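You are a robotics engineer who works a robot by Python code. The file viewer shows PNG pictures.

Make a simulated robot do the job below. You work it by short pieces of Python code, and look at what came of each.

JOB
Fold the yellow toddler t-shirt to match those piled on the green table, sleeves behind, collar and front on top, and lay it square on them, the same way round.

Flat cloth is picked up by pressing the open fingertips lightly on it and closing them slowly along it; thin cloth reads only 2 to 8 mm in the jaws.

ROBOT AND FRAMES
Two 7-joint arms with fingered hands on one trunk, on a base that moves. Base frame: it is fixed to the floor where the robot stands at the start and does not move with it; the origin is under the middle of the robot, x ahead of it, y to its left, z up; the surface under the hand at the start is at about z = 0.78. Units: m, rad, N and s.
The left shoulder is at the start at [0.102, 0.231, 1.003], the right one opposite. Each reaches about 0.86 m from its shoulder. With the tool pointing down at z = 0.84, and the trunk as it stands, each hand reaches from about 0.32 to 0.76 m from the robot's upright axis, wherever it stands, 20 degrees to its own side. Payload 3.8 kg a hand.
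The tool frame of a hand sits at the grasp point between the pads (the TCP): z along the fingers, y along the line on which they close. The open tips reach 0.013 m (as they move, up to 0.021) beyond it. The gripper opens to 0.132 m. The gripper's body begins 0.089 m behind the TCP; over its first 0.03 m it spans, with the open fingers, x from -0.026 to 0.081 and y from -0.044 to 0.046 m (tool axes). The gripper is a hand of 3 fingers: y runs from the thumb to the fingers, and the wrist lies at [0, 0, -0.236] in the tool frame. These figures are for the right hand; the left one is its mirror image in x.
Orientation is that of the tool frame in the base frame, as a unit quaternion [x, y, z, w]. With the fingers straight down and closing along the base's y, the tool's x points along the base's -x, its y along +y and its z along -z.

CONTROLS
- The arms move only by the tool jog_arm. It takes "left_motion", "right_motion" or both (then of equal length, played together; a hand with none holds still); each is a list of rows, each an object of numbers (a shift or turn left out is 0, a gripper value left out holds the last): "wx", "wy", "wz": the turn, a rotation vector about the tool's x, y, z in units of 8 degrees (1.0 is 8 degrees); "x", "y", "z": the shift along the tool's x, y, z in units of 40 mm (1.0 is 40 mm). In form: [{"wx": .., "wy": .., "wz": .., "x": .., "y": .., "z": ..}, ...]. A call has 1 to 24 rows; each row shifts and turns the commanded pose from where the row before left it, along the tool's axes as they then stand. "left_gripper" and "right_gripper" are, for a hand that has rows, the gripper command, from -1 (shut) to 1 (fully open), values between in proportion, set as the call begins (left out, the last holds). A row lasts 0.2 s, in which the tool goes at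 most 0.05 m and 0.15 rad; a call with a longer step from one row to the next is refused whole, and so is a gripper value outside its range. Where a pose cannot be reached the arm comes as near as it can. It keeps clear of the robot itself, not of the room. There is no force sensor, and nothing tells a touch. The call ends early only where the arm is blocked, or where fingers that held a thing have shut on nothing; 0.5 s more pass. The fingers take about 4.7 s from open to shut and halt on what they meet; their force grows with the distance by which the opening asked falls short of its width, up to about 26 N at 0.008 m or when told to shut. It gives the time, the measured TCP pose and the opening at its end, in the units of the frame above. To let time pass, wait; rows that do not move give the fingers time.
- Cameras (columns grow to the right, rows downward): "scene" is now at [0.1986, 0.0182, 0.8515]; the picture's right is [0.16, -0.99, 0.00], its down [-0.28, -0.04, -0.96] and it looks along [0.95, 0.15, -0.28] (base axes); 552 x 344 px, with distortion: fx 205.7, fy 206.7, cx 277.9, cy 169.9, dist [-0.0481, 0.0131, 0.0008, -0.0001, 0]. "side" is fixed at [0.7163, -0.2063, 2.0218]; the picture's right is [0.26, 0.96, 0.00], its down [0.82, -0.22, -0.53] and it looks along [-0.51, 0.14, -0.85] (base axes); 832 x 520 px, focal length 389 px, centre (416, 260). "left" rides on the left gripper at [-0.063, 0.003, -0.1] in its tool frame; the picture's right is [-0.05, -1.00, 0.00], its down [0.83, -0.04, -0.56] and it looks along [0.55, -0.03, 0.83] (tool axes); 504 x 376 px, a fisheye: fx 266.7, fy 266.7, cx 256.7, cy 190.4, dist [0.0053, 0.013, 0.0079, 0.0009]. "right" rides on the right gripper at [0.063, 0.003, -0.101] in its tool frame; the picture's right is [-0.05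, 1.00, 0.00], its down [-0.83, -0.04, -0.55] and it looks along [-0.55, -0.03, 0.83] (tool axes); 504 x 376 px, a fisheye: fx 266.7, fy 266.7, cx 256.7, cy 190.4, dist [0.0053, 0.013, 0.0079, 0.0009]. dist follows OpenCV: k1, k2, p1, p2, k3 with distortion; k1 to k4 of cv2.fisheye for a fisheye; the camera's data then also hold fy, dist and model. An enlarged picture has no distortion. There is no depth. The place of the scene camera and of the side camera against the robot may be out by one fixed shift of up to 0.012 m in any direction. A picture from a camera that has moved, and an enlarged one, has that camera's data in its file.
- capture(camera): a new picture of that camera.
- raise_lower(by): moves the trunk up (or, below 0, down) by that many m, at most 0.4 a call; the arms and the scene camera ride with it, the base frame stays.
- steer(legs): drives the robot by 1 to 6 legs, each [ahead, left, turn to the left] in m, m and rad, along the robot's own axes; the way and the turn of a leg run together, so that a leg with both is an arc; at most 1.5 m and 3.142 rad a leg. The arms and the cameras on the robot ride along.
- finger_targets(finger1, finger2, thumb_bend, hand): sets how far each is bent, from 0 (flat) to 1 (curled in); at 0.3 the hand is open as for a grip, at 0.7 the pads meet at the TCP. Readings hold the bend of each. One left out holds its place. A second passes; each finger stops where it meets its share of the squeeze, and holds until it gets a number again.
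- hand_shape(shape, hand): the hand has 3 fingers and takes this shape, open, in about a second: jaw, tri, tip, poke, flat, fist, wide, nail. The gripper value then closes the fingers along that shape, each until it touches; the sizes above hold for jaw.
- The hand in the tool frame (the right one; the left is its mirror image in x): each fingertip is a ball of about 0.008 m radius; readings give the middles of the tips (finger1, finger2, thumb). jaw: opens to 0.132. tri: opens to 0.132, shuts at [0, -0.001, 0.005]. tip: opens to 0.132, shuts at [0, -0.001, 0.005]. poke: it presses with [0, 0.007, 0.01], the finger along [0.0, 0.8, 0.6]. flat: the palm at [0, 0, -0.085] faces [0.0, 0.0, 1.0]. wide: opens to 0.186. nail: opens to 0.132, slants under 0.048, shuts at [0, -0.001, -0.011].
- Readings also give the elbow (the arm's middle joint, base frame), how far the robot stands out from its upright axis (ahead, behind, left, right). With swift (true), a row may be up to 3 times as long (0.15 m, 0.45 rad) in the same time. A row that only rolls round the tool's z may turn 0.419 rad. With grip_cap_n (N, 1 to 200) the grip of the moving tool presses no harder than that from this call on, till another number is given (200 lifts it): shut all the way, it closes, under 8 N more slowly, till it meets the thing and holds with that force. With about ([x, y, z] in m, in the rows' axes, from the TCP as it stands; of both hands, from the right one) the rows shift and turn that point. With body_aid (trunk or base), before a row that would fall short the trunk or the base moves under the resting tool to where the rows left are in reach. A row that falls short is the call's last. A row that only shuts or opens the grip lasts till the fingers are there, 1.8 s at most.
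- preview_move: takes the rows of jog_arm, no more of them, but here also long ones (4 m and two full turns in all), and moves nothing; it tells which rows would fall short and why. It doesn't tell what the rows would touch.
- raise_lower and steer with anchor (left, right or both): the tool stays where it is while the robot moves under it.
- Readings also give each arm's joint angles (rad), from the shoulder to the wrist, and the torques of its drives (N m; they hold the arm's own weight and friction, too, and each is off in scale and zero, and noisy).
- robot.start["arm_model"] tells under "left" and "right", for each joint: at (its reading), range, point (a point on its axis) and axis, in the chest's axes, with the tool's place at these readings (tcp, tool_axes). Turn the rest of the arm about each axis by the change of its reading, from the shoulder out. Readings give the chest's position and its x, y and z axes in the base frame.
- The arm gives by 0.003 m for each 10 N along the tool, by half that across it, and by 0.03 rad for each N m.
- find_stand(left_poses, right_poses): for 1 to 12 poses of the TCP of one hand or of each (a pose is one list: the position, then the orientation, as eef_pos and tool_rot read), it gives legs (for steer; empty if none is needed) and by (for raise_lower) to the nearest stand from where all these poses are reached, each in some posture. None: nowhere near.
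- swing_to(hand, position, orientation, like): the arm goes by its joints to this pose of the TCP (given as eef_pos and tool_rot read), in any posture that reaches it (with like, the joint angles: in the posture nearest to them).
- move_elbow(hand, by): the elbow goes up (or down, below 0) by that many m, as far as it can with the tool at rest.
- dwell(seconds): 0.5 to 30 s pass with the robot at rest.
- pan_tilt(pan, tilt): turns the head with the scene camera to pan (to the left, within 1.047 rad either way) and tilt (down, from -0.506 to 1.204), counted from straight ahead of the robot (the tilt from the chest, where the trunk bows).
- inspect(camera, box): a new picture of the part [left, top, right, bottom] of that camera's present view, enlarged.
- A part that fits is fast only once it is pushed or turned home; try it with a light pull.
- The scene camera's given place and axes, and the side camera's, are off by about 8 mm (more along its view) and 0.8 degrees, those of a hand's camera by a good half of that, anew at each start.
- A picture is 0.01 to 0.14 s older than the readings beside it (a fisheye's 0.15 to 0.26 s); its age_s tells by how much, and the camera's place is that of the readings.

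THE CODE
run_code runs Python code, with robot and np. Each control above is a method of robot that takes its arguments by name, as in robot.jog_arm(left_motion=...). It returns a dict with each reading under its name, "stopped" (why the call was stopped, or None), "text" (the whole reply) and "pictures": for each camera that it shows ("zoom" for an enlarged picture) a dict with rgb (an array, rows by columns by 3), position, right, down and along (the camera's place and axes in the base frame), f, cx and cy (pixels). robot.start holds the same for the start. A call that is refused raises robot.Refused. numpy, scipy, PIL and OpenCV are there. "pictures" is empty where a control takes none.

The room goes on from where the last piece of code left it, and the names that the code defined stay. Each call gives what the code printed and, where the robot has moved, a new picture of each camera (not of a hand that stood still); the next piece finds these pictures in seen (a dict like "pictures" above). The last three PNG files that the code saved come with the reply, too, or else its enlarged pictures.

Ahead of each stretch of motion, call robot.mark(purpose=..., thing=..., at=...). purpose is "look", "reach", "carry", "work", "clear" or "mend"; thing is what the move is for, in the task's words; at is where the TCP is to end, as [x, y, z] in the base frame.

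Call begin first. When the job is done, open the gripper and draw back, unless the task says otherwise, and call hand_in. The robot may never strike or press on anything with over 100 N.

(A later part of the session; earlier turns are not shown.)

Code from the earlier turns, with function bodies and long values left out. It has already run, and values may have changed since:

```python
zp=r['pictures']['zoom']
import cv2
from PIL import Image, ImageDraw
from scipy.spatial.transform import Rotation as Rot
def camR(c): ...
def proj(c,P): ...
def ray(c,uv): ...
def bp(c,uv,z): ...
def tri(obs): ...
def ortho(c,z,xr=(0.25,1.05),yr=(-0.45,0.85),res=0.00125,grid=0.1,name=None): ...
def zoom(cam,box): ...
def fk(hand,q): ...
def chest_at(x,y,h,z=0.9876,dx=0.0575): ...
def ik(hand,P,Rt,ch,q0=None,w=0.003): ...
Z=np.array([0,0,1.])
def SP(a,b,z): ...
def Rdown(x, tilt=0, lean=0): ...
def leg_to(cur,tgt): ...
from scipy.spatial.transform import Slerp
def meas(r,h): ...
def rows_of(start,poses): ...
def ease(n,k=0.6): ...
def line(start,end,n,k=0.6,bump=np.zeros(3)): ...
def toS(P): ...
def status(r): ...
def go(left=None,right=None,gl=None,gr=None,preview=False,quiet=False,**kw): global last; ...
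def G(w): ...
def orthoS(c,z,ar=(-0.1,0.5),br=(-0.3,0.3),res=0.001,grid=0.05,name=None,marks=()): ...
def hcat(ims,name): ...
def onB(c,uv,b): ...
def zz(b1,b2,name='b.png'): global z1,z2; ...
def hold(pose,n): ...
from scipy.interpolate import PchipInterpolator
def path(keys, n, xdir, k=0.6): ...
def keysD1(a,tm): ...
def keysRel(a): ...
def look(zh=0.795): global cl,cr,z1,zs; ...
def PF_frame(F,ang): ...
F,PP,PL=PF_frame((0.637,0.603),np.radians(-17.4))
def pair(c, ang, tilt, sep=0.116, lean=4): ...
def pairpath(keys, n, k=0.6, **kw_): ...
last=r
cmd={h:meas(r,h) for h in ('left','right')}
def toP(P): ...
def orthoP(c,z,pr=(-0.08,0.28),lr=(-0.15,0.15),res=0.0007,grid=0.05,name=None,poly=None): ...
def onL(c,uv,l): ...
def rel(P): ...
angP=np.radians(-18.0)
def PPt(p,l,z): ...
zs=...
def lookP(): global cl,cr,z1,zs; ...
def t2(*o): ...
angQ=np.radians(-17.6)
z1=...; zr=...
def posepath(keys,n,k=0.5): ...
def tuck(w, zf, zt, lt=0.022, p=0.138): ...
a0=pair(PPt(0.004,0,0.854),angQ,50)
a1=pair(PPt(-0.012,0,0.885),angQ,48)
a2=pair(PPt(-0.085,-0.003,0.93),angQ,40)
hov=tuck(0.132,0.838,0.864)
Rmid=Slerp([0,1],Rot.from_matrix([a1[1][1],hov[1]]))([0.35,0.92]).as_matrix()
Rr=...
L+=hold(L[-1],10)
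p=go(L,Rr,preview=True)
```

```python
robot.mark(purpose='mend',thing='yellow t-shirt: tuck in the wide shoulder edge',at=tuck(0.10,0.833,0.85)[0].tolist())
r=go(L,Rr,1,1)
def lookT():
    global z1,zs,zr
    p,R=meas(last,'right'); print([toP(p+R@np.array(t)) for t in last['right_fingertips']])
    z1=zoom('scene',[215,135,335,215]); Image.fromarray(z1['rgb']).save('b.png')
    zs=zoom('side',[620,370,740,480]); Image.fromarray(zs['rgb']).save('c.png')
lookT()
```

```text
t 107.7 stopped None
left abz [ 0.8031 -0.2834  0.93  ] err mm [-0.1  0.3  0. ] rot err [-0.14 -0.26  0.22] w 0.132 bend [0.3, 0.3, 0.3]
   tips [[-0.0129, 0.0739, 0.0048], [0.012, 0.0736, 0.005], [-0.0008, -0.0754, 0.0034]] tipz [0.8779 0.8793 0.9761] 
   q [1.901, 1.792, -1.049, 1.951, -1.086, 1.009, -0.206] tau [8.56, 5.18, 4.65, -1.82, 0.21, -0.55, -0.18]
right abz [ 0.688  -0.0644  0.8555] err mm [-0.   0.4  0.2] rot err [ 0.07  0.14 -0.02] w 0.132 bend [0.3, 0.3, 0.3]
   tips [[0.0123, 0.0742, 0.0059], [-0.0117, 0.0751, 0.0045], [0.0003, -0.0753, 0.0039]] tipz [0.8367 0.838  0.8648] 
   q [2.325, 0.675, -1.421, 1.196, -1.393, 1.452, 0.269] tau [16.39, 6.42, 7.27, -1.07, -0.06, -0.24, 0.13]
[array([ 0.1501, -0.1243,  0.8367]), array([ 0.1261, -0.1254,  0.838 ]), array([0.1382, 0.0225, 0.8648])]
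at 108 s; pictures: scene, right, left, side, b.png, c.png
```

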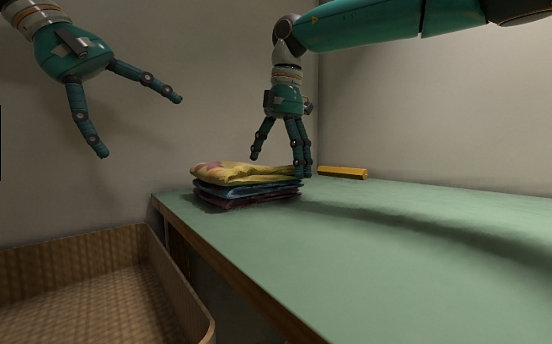

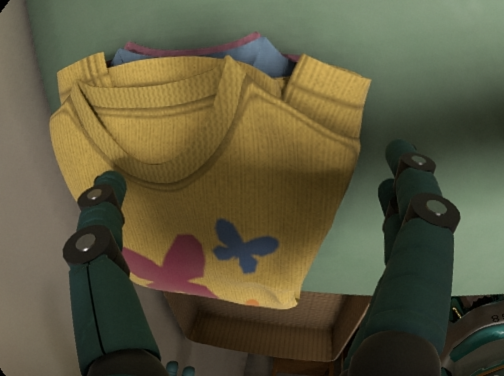

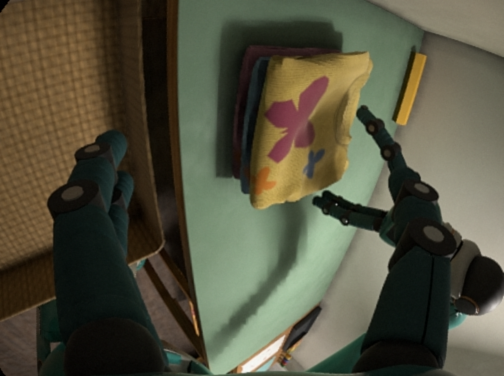

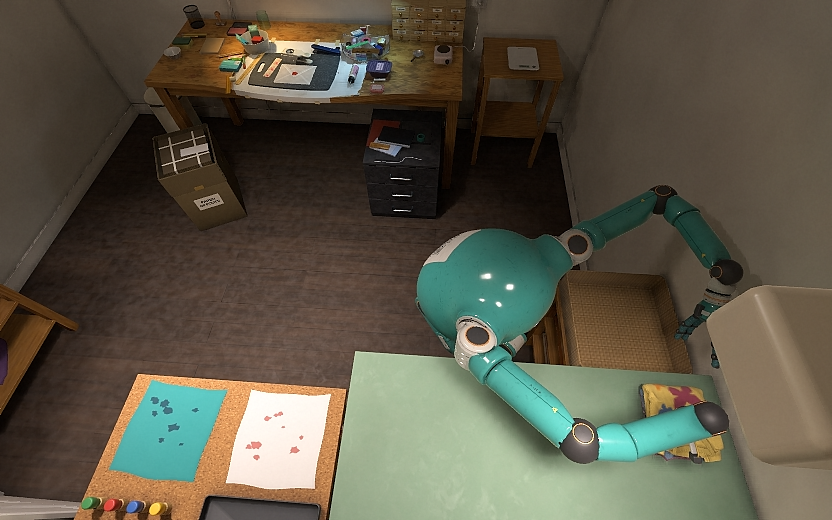

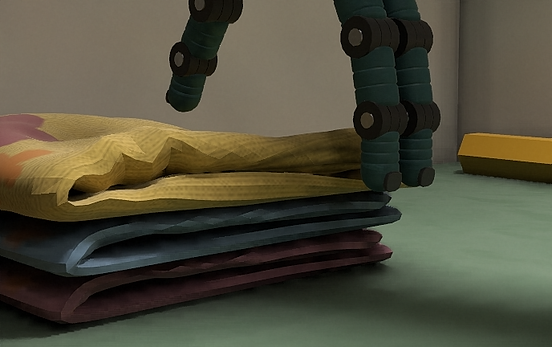

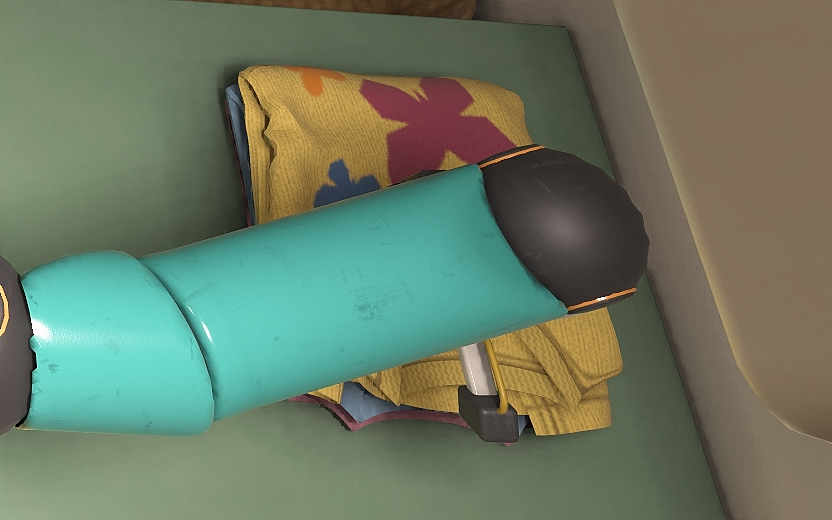

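```python
orthoP(seen['right'],0.843,name='a0.png')
ws=np.linspace(0.132,0.094,9)[1:]; zts=[0.857,0.850,0.846,0.845,0.845,0.845,0.845,0.845]
Rr=[tuck(w,0.838,zt,p=0.141) for w,zt in zip(ws,zts)]
r=go(None,Rr,None,G(0.094)); lookT()
cr=robot.capture(camera='right')['pictures']['right']
poly=[(0.003,0.082),(0.175,0.087),(0.195,0.05),(0.195,-0.045),(0.172,-0.084),(0.003,-0.077)]
hcat([orthoP(seen['right'],0.843,poly=poly),orthoP(cr,0.843,poly=poly)],'a.png')
```

```text
t 109.8 stopped None
left abz [ 0.803  -0.2834  0.9301] err mm [-0.1  0.2  0.1] rot err [-0.14 -0.26  0.22] w 0.132 bend [0.3, 0.3, 0.3]
   tips [[-0.0129, 0.0739, 0.0048], [0.012, 0.0736, 0.005], [-0.0008, -0.0754, 0.0034]] tipz [0.878  0.8794 0.9762] 
   q [1.901, 1.792, -1.049, 1.951, -1.086, 1.009, -0.206] tau [8.52, 5.24, 4.61, -1.69, 0.18, -0.53, -0.17]
right abz [ 0.7063 -0.0617  0.8466] err mm [-0.9  0.6  0.6] rot err [0.16 0.41 0.03] w 0.0529 bend [0.55, 0.56, 0.52]
   tips [[0.0113, 0.0326, 0.0045], [-0.0132, 0.0322, 0.0044], [-0.0004, -0.0383, 0.0039]] tipz [0.84   0.8403 0.8451] 
   q [2.339, 0.494, -1.443, 0.864, -1.36, 1.571, 0.117] tau [16.94, 7.29, 5.61, -0.58, -0.04, -0.19, 0.23]
[array([ 0.1512, -0.0661,  0.84  ]), array([ 0.1267, -0.0658,  0.8403]), array([0.1395, 0.0046, 0.8451])]
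at 111 s; pictures: scene, right, side, b.png, c.png, a.png
```

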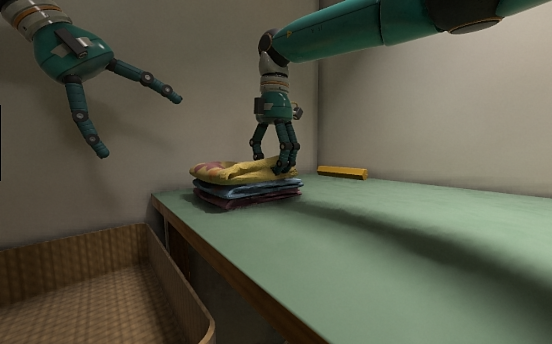

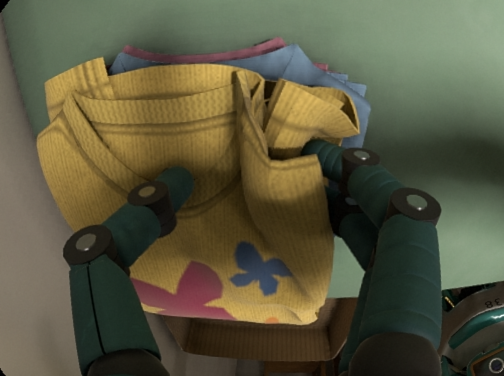

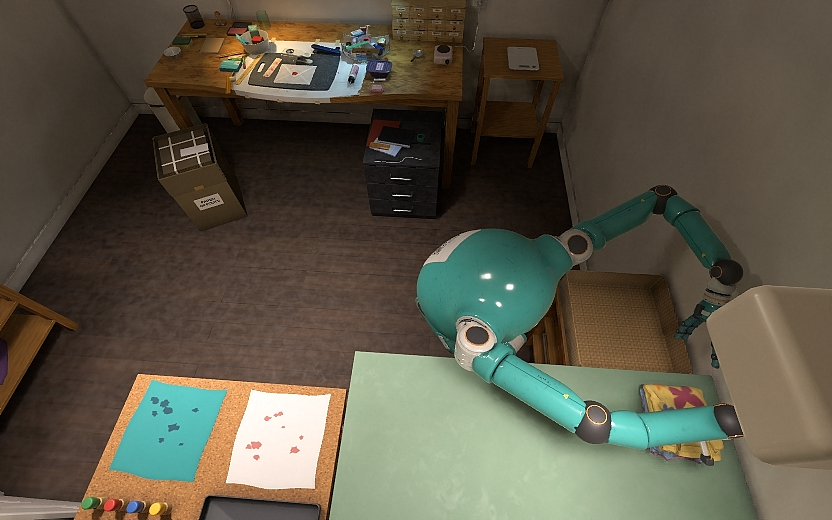

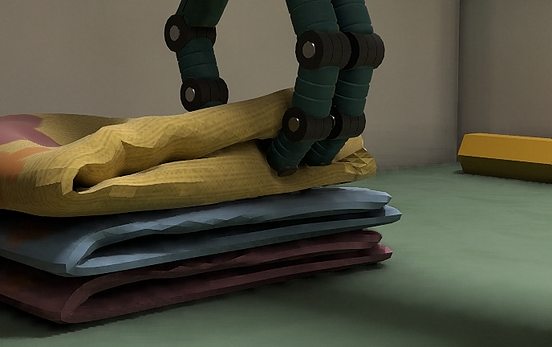

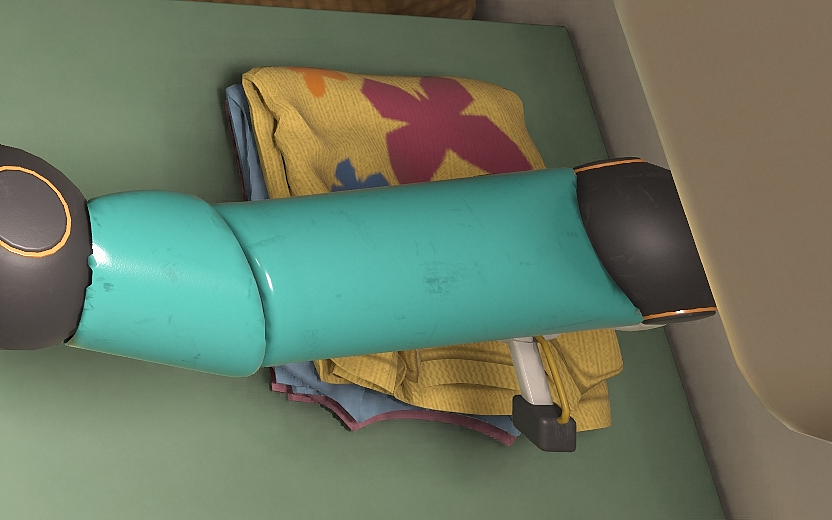

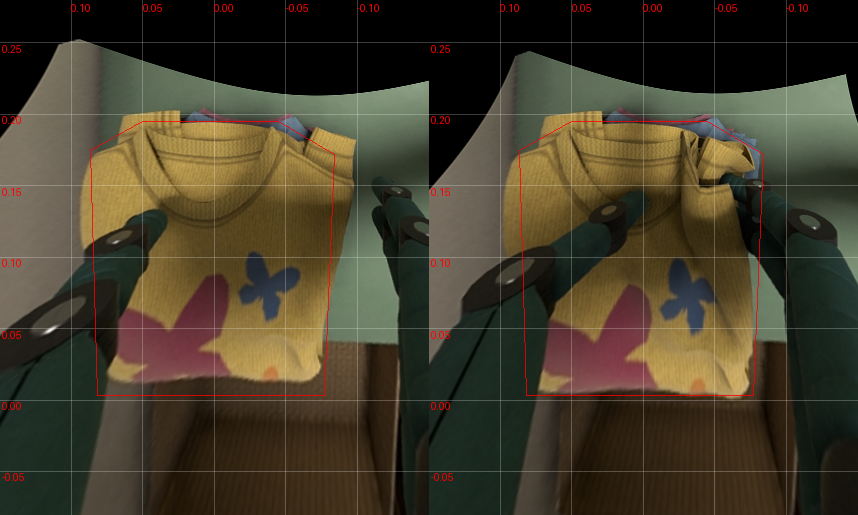

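```python
ws=np.linspace(0.053,0.116,13)[1:]; zts=np.interp(np.arange(12),[0,3,11],[0.848,0.857,0.866])
Rr=[tuck(w,0.840,zt,lt=0.005,p=0.140) for w,zt in zip(ws,zts)]
p=go(None,Rr,preview=True)
r=go(None,Rr,None,1.0,grip_cap_n=200); lookT()
cr=robot.capture(camera='right')['pictures']['right']
hcat([orthoP(cr,0.843,poly=poly)],'a.png')
```

```text
every row is in reach
right fingertips at the last pose, as now bent (base frame): [[0.754, 0.471, 0.847], [0.732, 0.479, 0.847], [0.763, 0.538, 0.861]]
t 113.9 stopped None
left abz [ 0.803  -0.2834  0.9301] err mm [-0.1  0.2  0.1] rot err [-0.09 -0.27  0.07] w 0.132 bend [0.3, 0.3, 0.3]
   tips [[-0.0129, 0.0739, 0.0048], [0.012, 0.0736, 0.005], [-0.0008, -0.0754, 0.0034]] tipz [0.878  0.8793 0.9762] 
   q [1.895, 1.791, -1.054, 1.953, -1.087, 1.002, -0.208] tau [8.73, 5.21, 4.64, -1.76, 0.17, -0.54, -0.15]
right abz [ 0.6792 -0.0633  0.8576] err mm [-0.6  0.7  0.3] rot err [ 0.05  0.44 -0.01] w 0.132 bend [0.3, 0.3, 0.29]
   tips [[0.0111, 0.0745, 0.0056], [-0.0115, 0.0736, 0.005], [0.0005, -0.0751, 0.0044]] tipz [0.8376 0.8385 0.8679] 
   q [2.323, 0.723, -1.433, 1.269, -1.386, 1.419, 0.293] tau [16.11, 5.93, 7.63, -1.2, 0.04, -0.13, 0.11]
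[array([ 0.1502, -0.1331,  0.8376]), array([ 0.1276, -0.1323,  0.8385]), array([0.1398, 0.0135, 0.8679])]
at 114 s; pictures: scene, right, side, b.png, c.png, a.png
```

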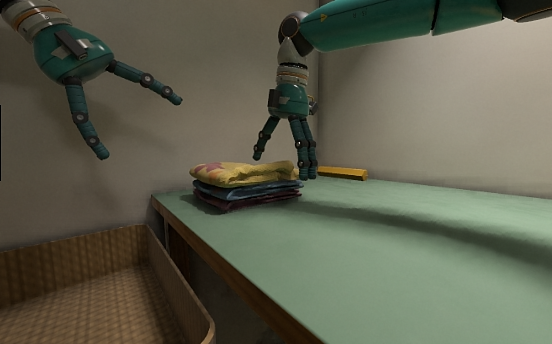

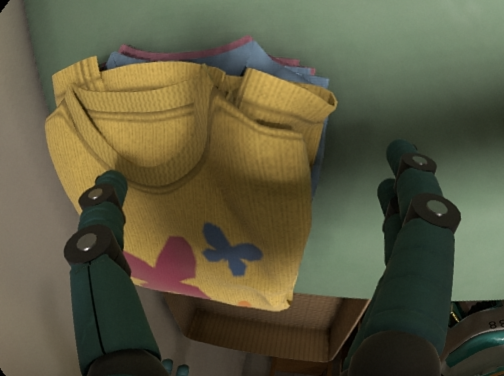

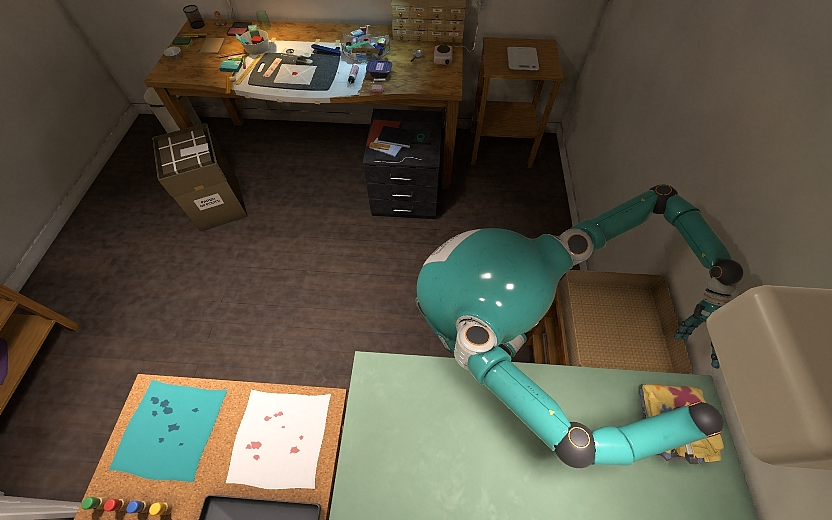

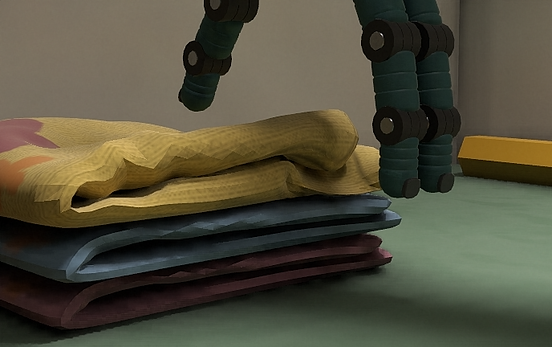

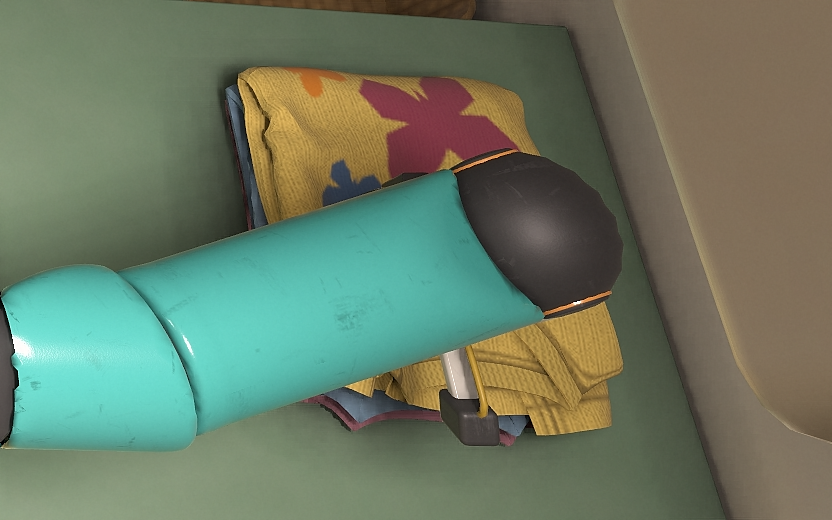

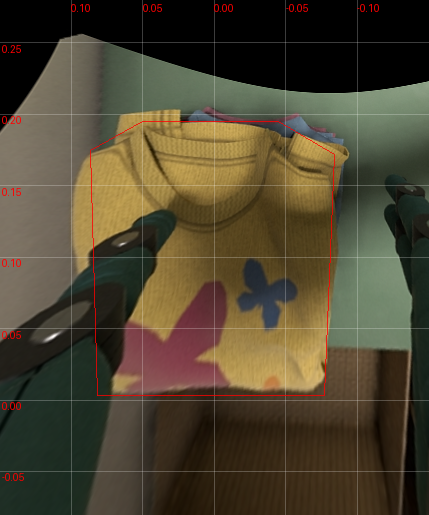

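```python
P0,Rc=cmd['right']
end=(P0+0.115*Z-0.17*PL-0.07*PP,Rc)
Rr=posepath([cmd['right'],(P0+0.045*Z-0.015*PL,Rc),end],9,k=0.6)
p=go(None,Rr,preview=True)
if 'every row is in reach' in p['text']:
    robot.mark(purpose='clear',thing='yellow t-shirt on the pile',at=end[0].tolist())
    r=go(None,Rr)
    z1=zoom('scene',[180,140,320,225]); Image.fromarray(z1['rgb']).save('b.png')
    zs=zoom('side',[620,370,740,480]); Image.fromarray(zs['rgb']).save('c.png')
    cl=robot.capture(camera='left')['pictures']['left']; cr=robot.capture(camera='right')['pictures']['right']
    hcat([orthoP(cl,0.843,poly=poly),orthoP(cr,0.843,poly=poly),orthoP(zs,0.84,poly=poly)],'a.png')
```

```text
every row is in reach
right fingertips at the last pose, as now bent (base frame): [[0.624, 0.289, 0.954], [0.601, 0.296, 0.954], [0.657, 0.432, 0.984]]
t 116.2 stopped None
left abz [ 0.8032 -0.2836  0.9301] err mm [-0.2  0.4  0.1] rot err [-0.14 -0.26  0.22] w 0.132 bend [0.3, 0.3, 0.3]
   tips [[-0.0129, 0.0739, 0.0048], [0.012, 0.0736, 0.005], [-0.0008, -0.0754, 0.0034]] tipz [0.878  0.8794 0.9762] 
   q [1.899, 1.792, -1.051, 1.951, -1.086, 1.007, -0.208] tau [8.66, 4.59, 4.59, -1.65, 0.11, -0.49, -0.12]
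right abz [ 0.5108 -0.1389  0.9728] err mm [-0.5 -0.3  0.5] rot err [ 0.45 -0.08 -0.06] w 0.132 bend [0.3, 0.3, 0.29]
   tips [[0.0111, 0.0745, 0.0056], [-0.0115, 0.0736, 0.005], [0.0005, -0.0751, 0.0044]] tipz [0.9522 0.953  0.9838] 
   q [2.527, 1.127, -1.279, 1.951, -1.162, 1.574, 0.672] tau [12.16, 2.75, 6.85, -2.35, 0.02, -0.05, 0.14]
at 116 s; pictures: scene, right, side, b.png, c.png, a.png
```

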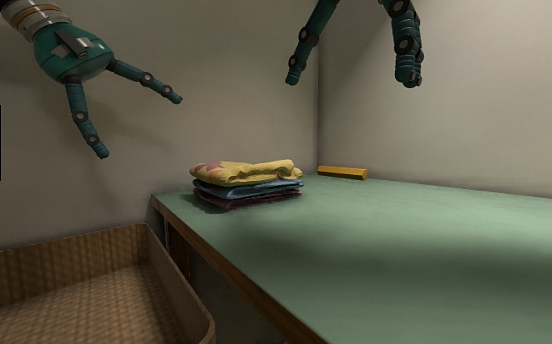

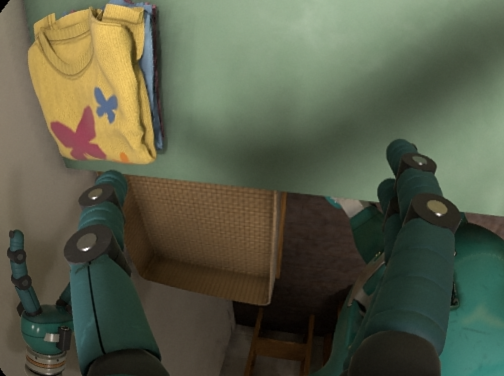

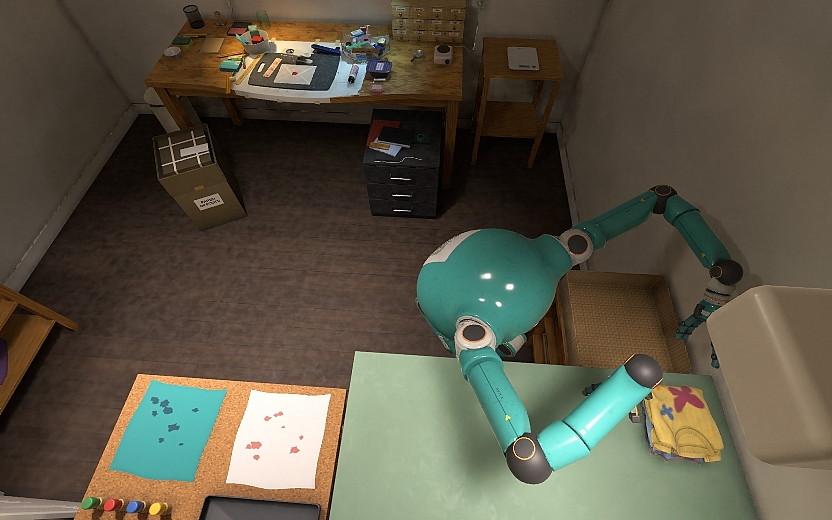

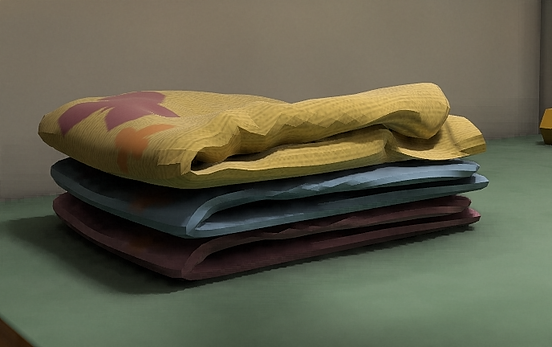

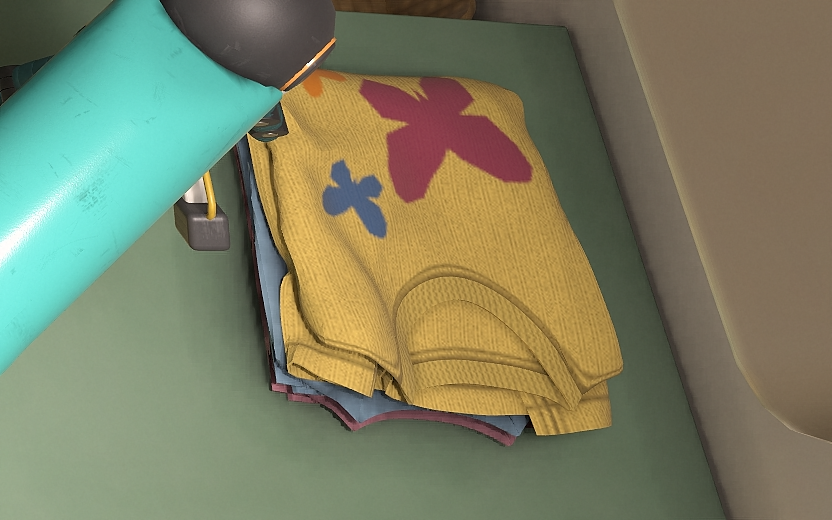

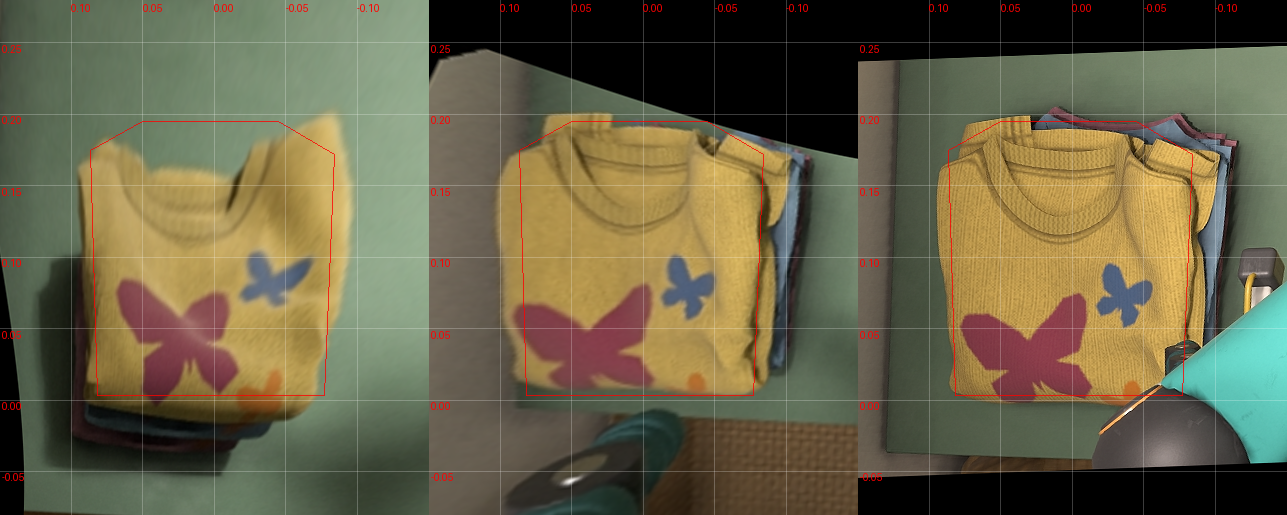

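```python
print('roll top',onL(z1,(425,84),-0.068),'fold-end top',onL(z1,(150,91),0.02),'blue top far',onL(z1,(460,164),-0.088),'blue top near',onL(z1,(240,189),-0.08),'table',onL(z1,(470,228),-0.092))
print('shoulders',toP(bp(zs,(622,368),0.842)),toP(bp(zs,(314,337),0.845)),'hem corners',toP(bp(zs,(610,426),0.828)),toP(bp(zs,(284,345),0.828)))
print('neck',toP(bp(zs,(578,408),0.84)),toP(bp(zs,(410,403),0.84)))
print('blue now',[toP(bp(zs,u,0.812))[:2] for u in [(363,423),(276,378)]],'before',[toP(bp(zp,u,0.812))[:2] for u in [(370,417),(284,381)]])
prev=zs['rgb'].astype(int)
robot.dwell(seconds=2.0)
zs=zoom('side',[620,370,740,480]); d=np.abs(cv2.GaussianBlur(zs['rgb'],(7,7),0).astype(int)-cv2.GaussianBlur(prev.astype(np.uint8),(7,7),0).astype(int)).max(2)[60:450,270:630]
print('changed px',(d>25).sum())
```

```text
roll top [ 0.168  -0.068   0.8518] fold-end top [0.0518 0.02   0.8489] blue top far [ 0.1745 -0.088   0.8093] blue top near [ 0.0408 -0.08    0.8114] table [ 0.1786 -0.092   0.7744]
shoulders [0.163  0.0904 0.842 ] [ 0.1534 -0.0852  0.845 ] hem corners [0.1923 0.0819 0.828 ] [ 0.156  -0.0946  0.828 ]
neck [0.1848 0.0586 0.84  ] [ 0.1858 -0.0372  0.84  ]
blue now [array([ 0.1943, -0.0512]), array([ 0.172 , -0.0956])] before [array([ 0.191 , -0.0462]), array([ 0.1735, -0.0913])]
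changed px 673
at 118 s; pictures: scene, side, 216_zoom.png
```

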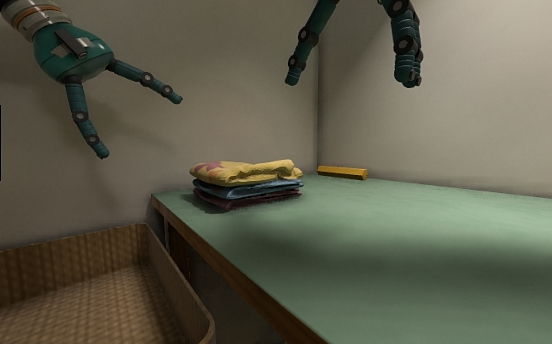

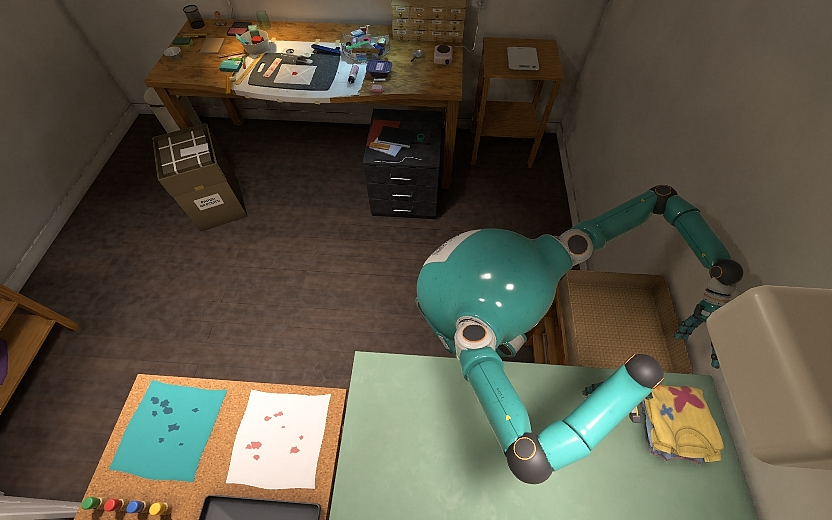

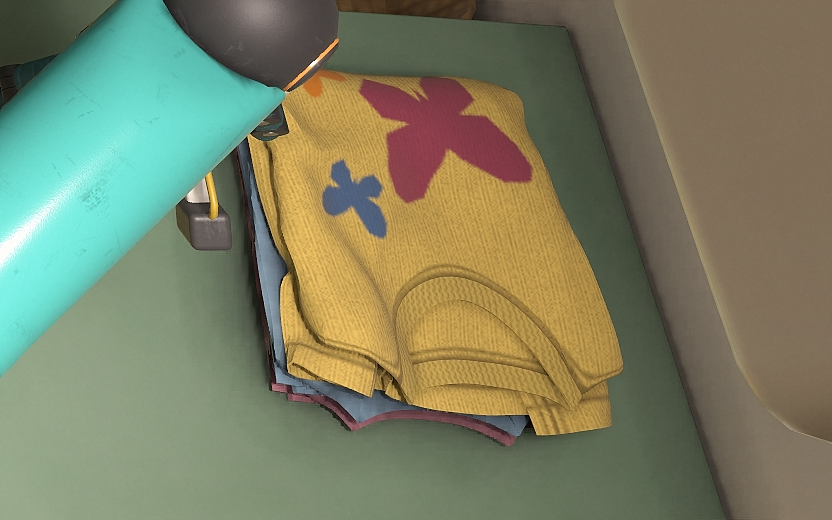

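Request:
hand_in()

```text
Handed in.
```

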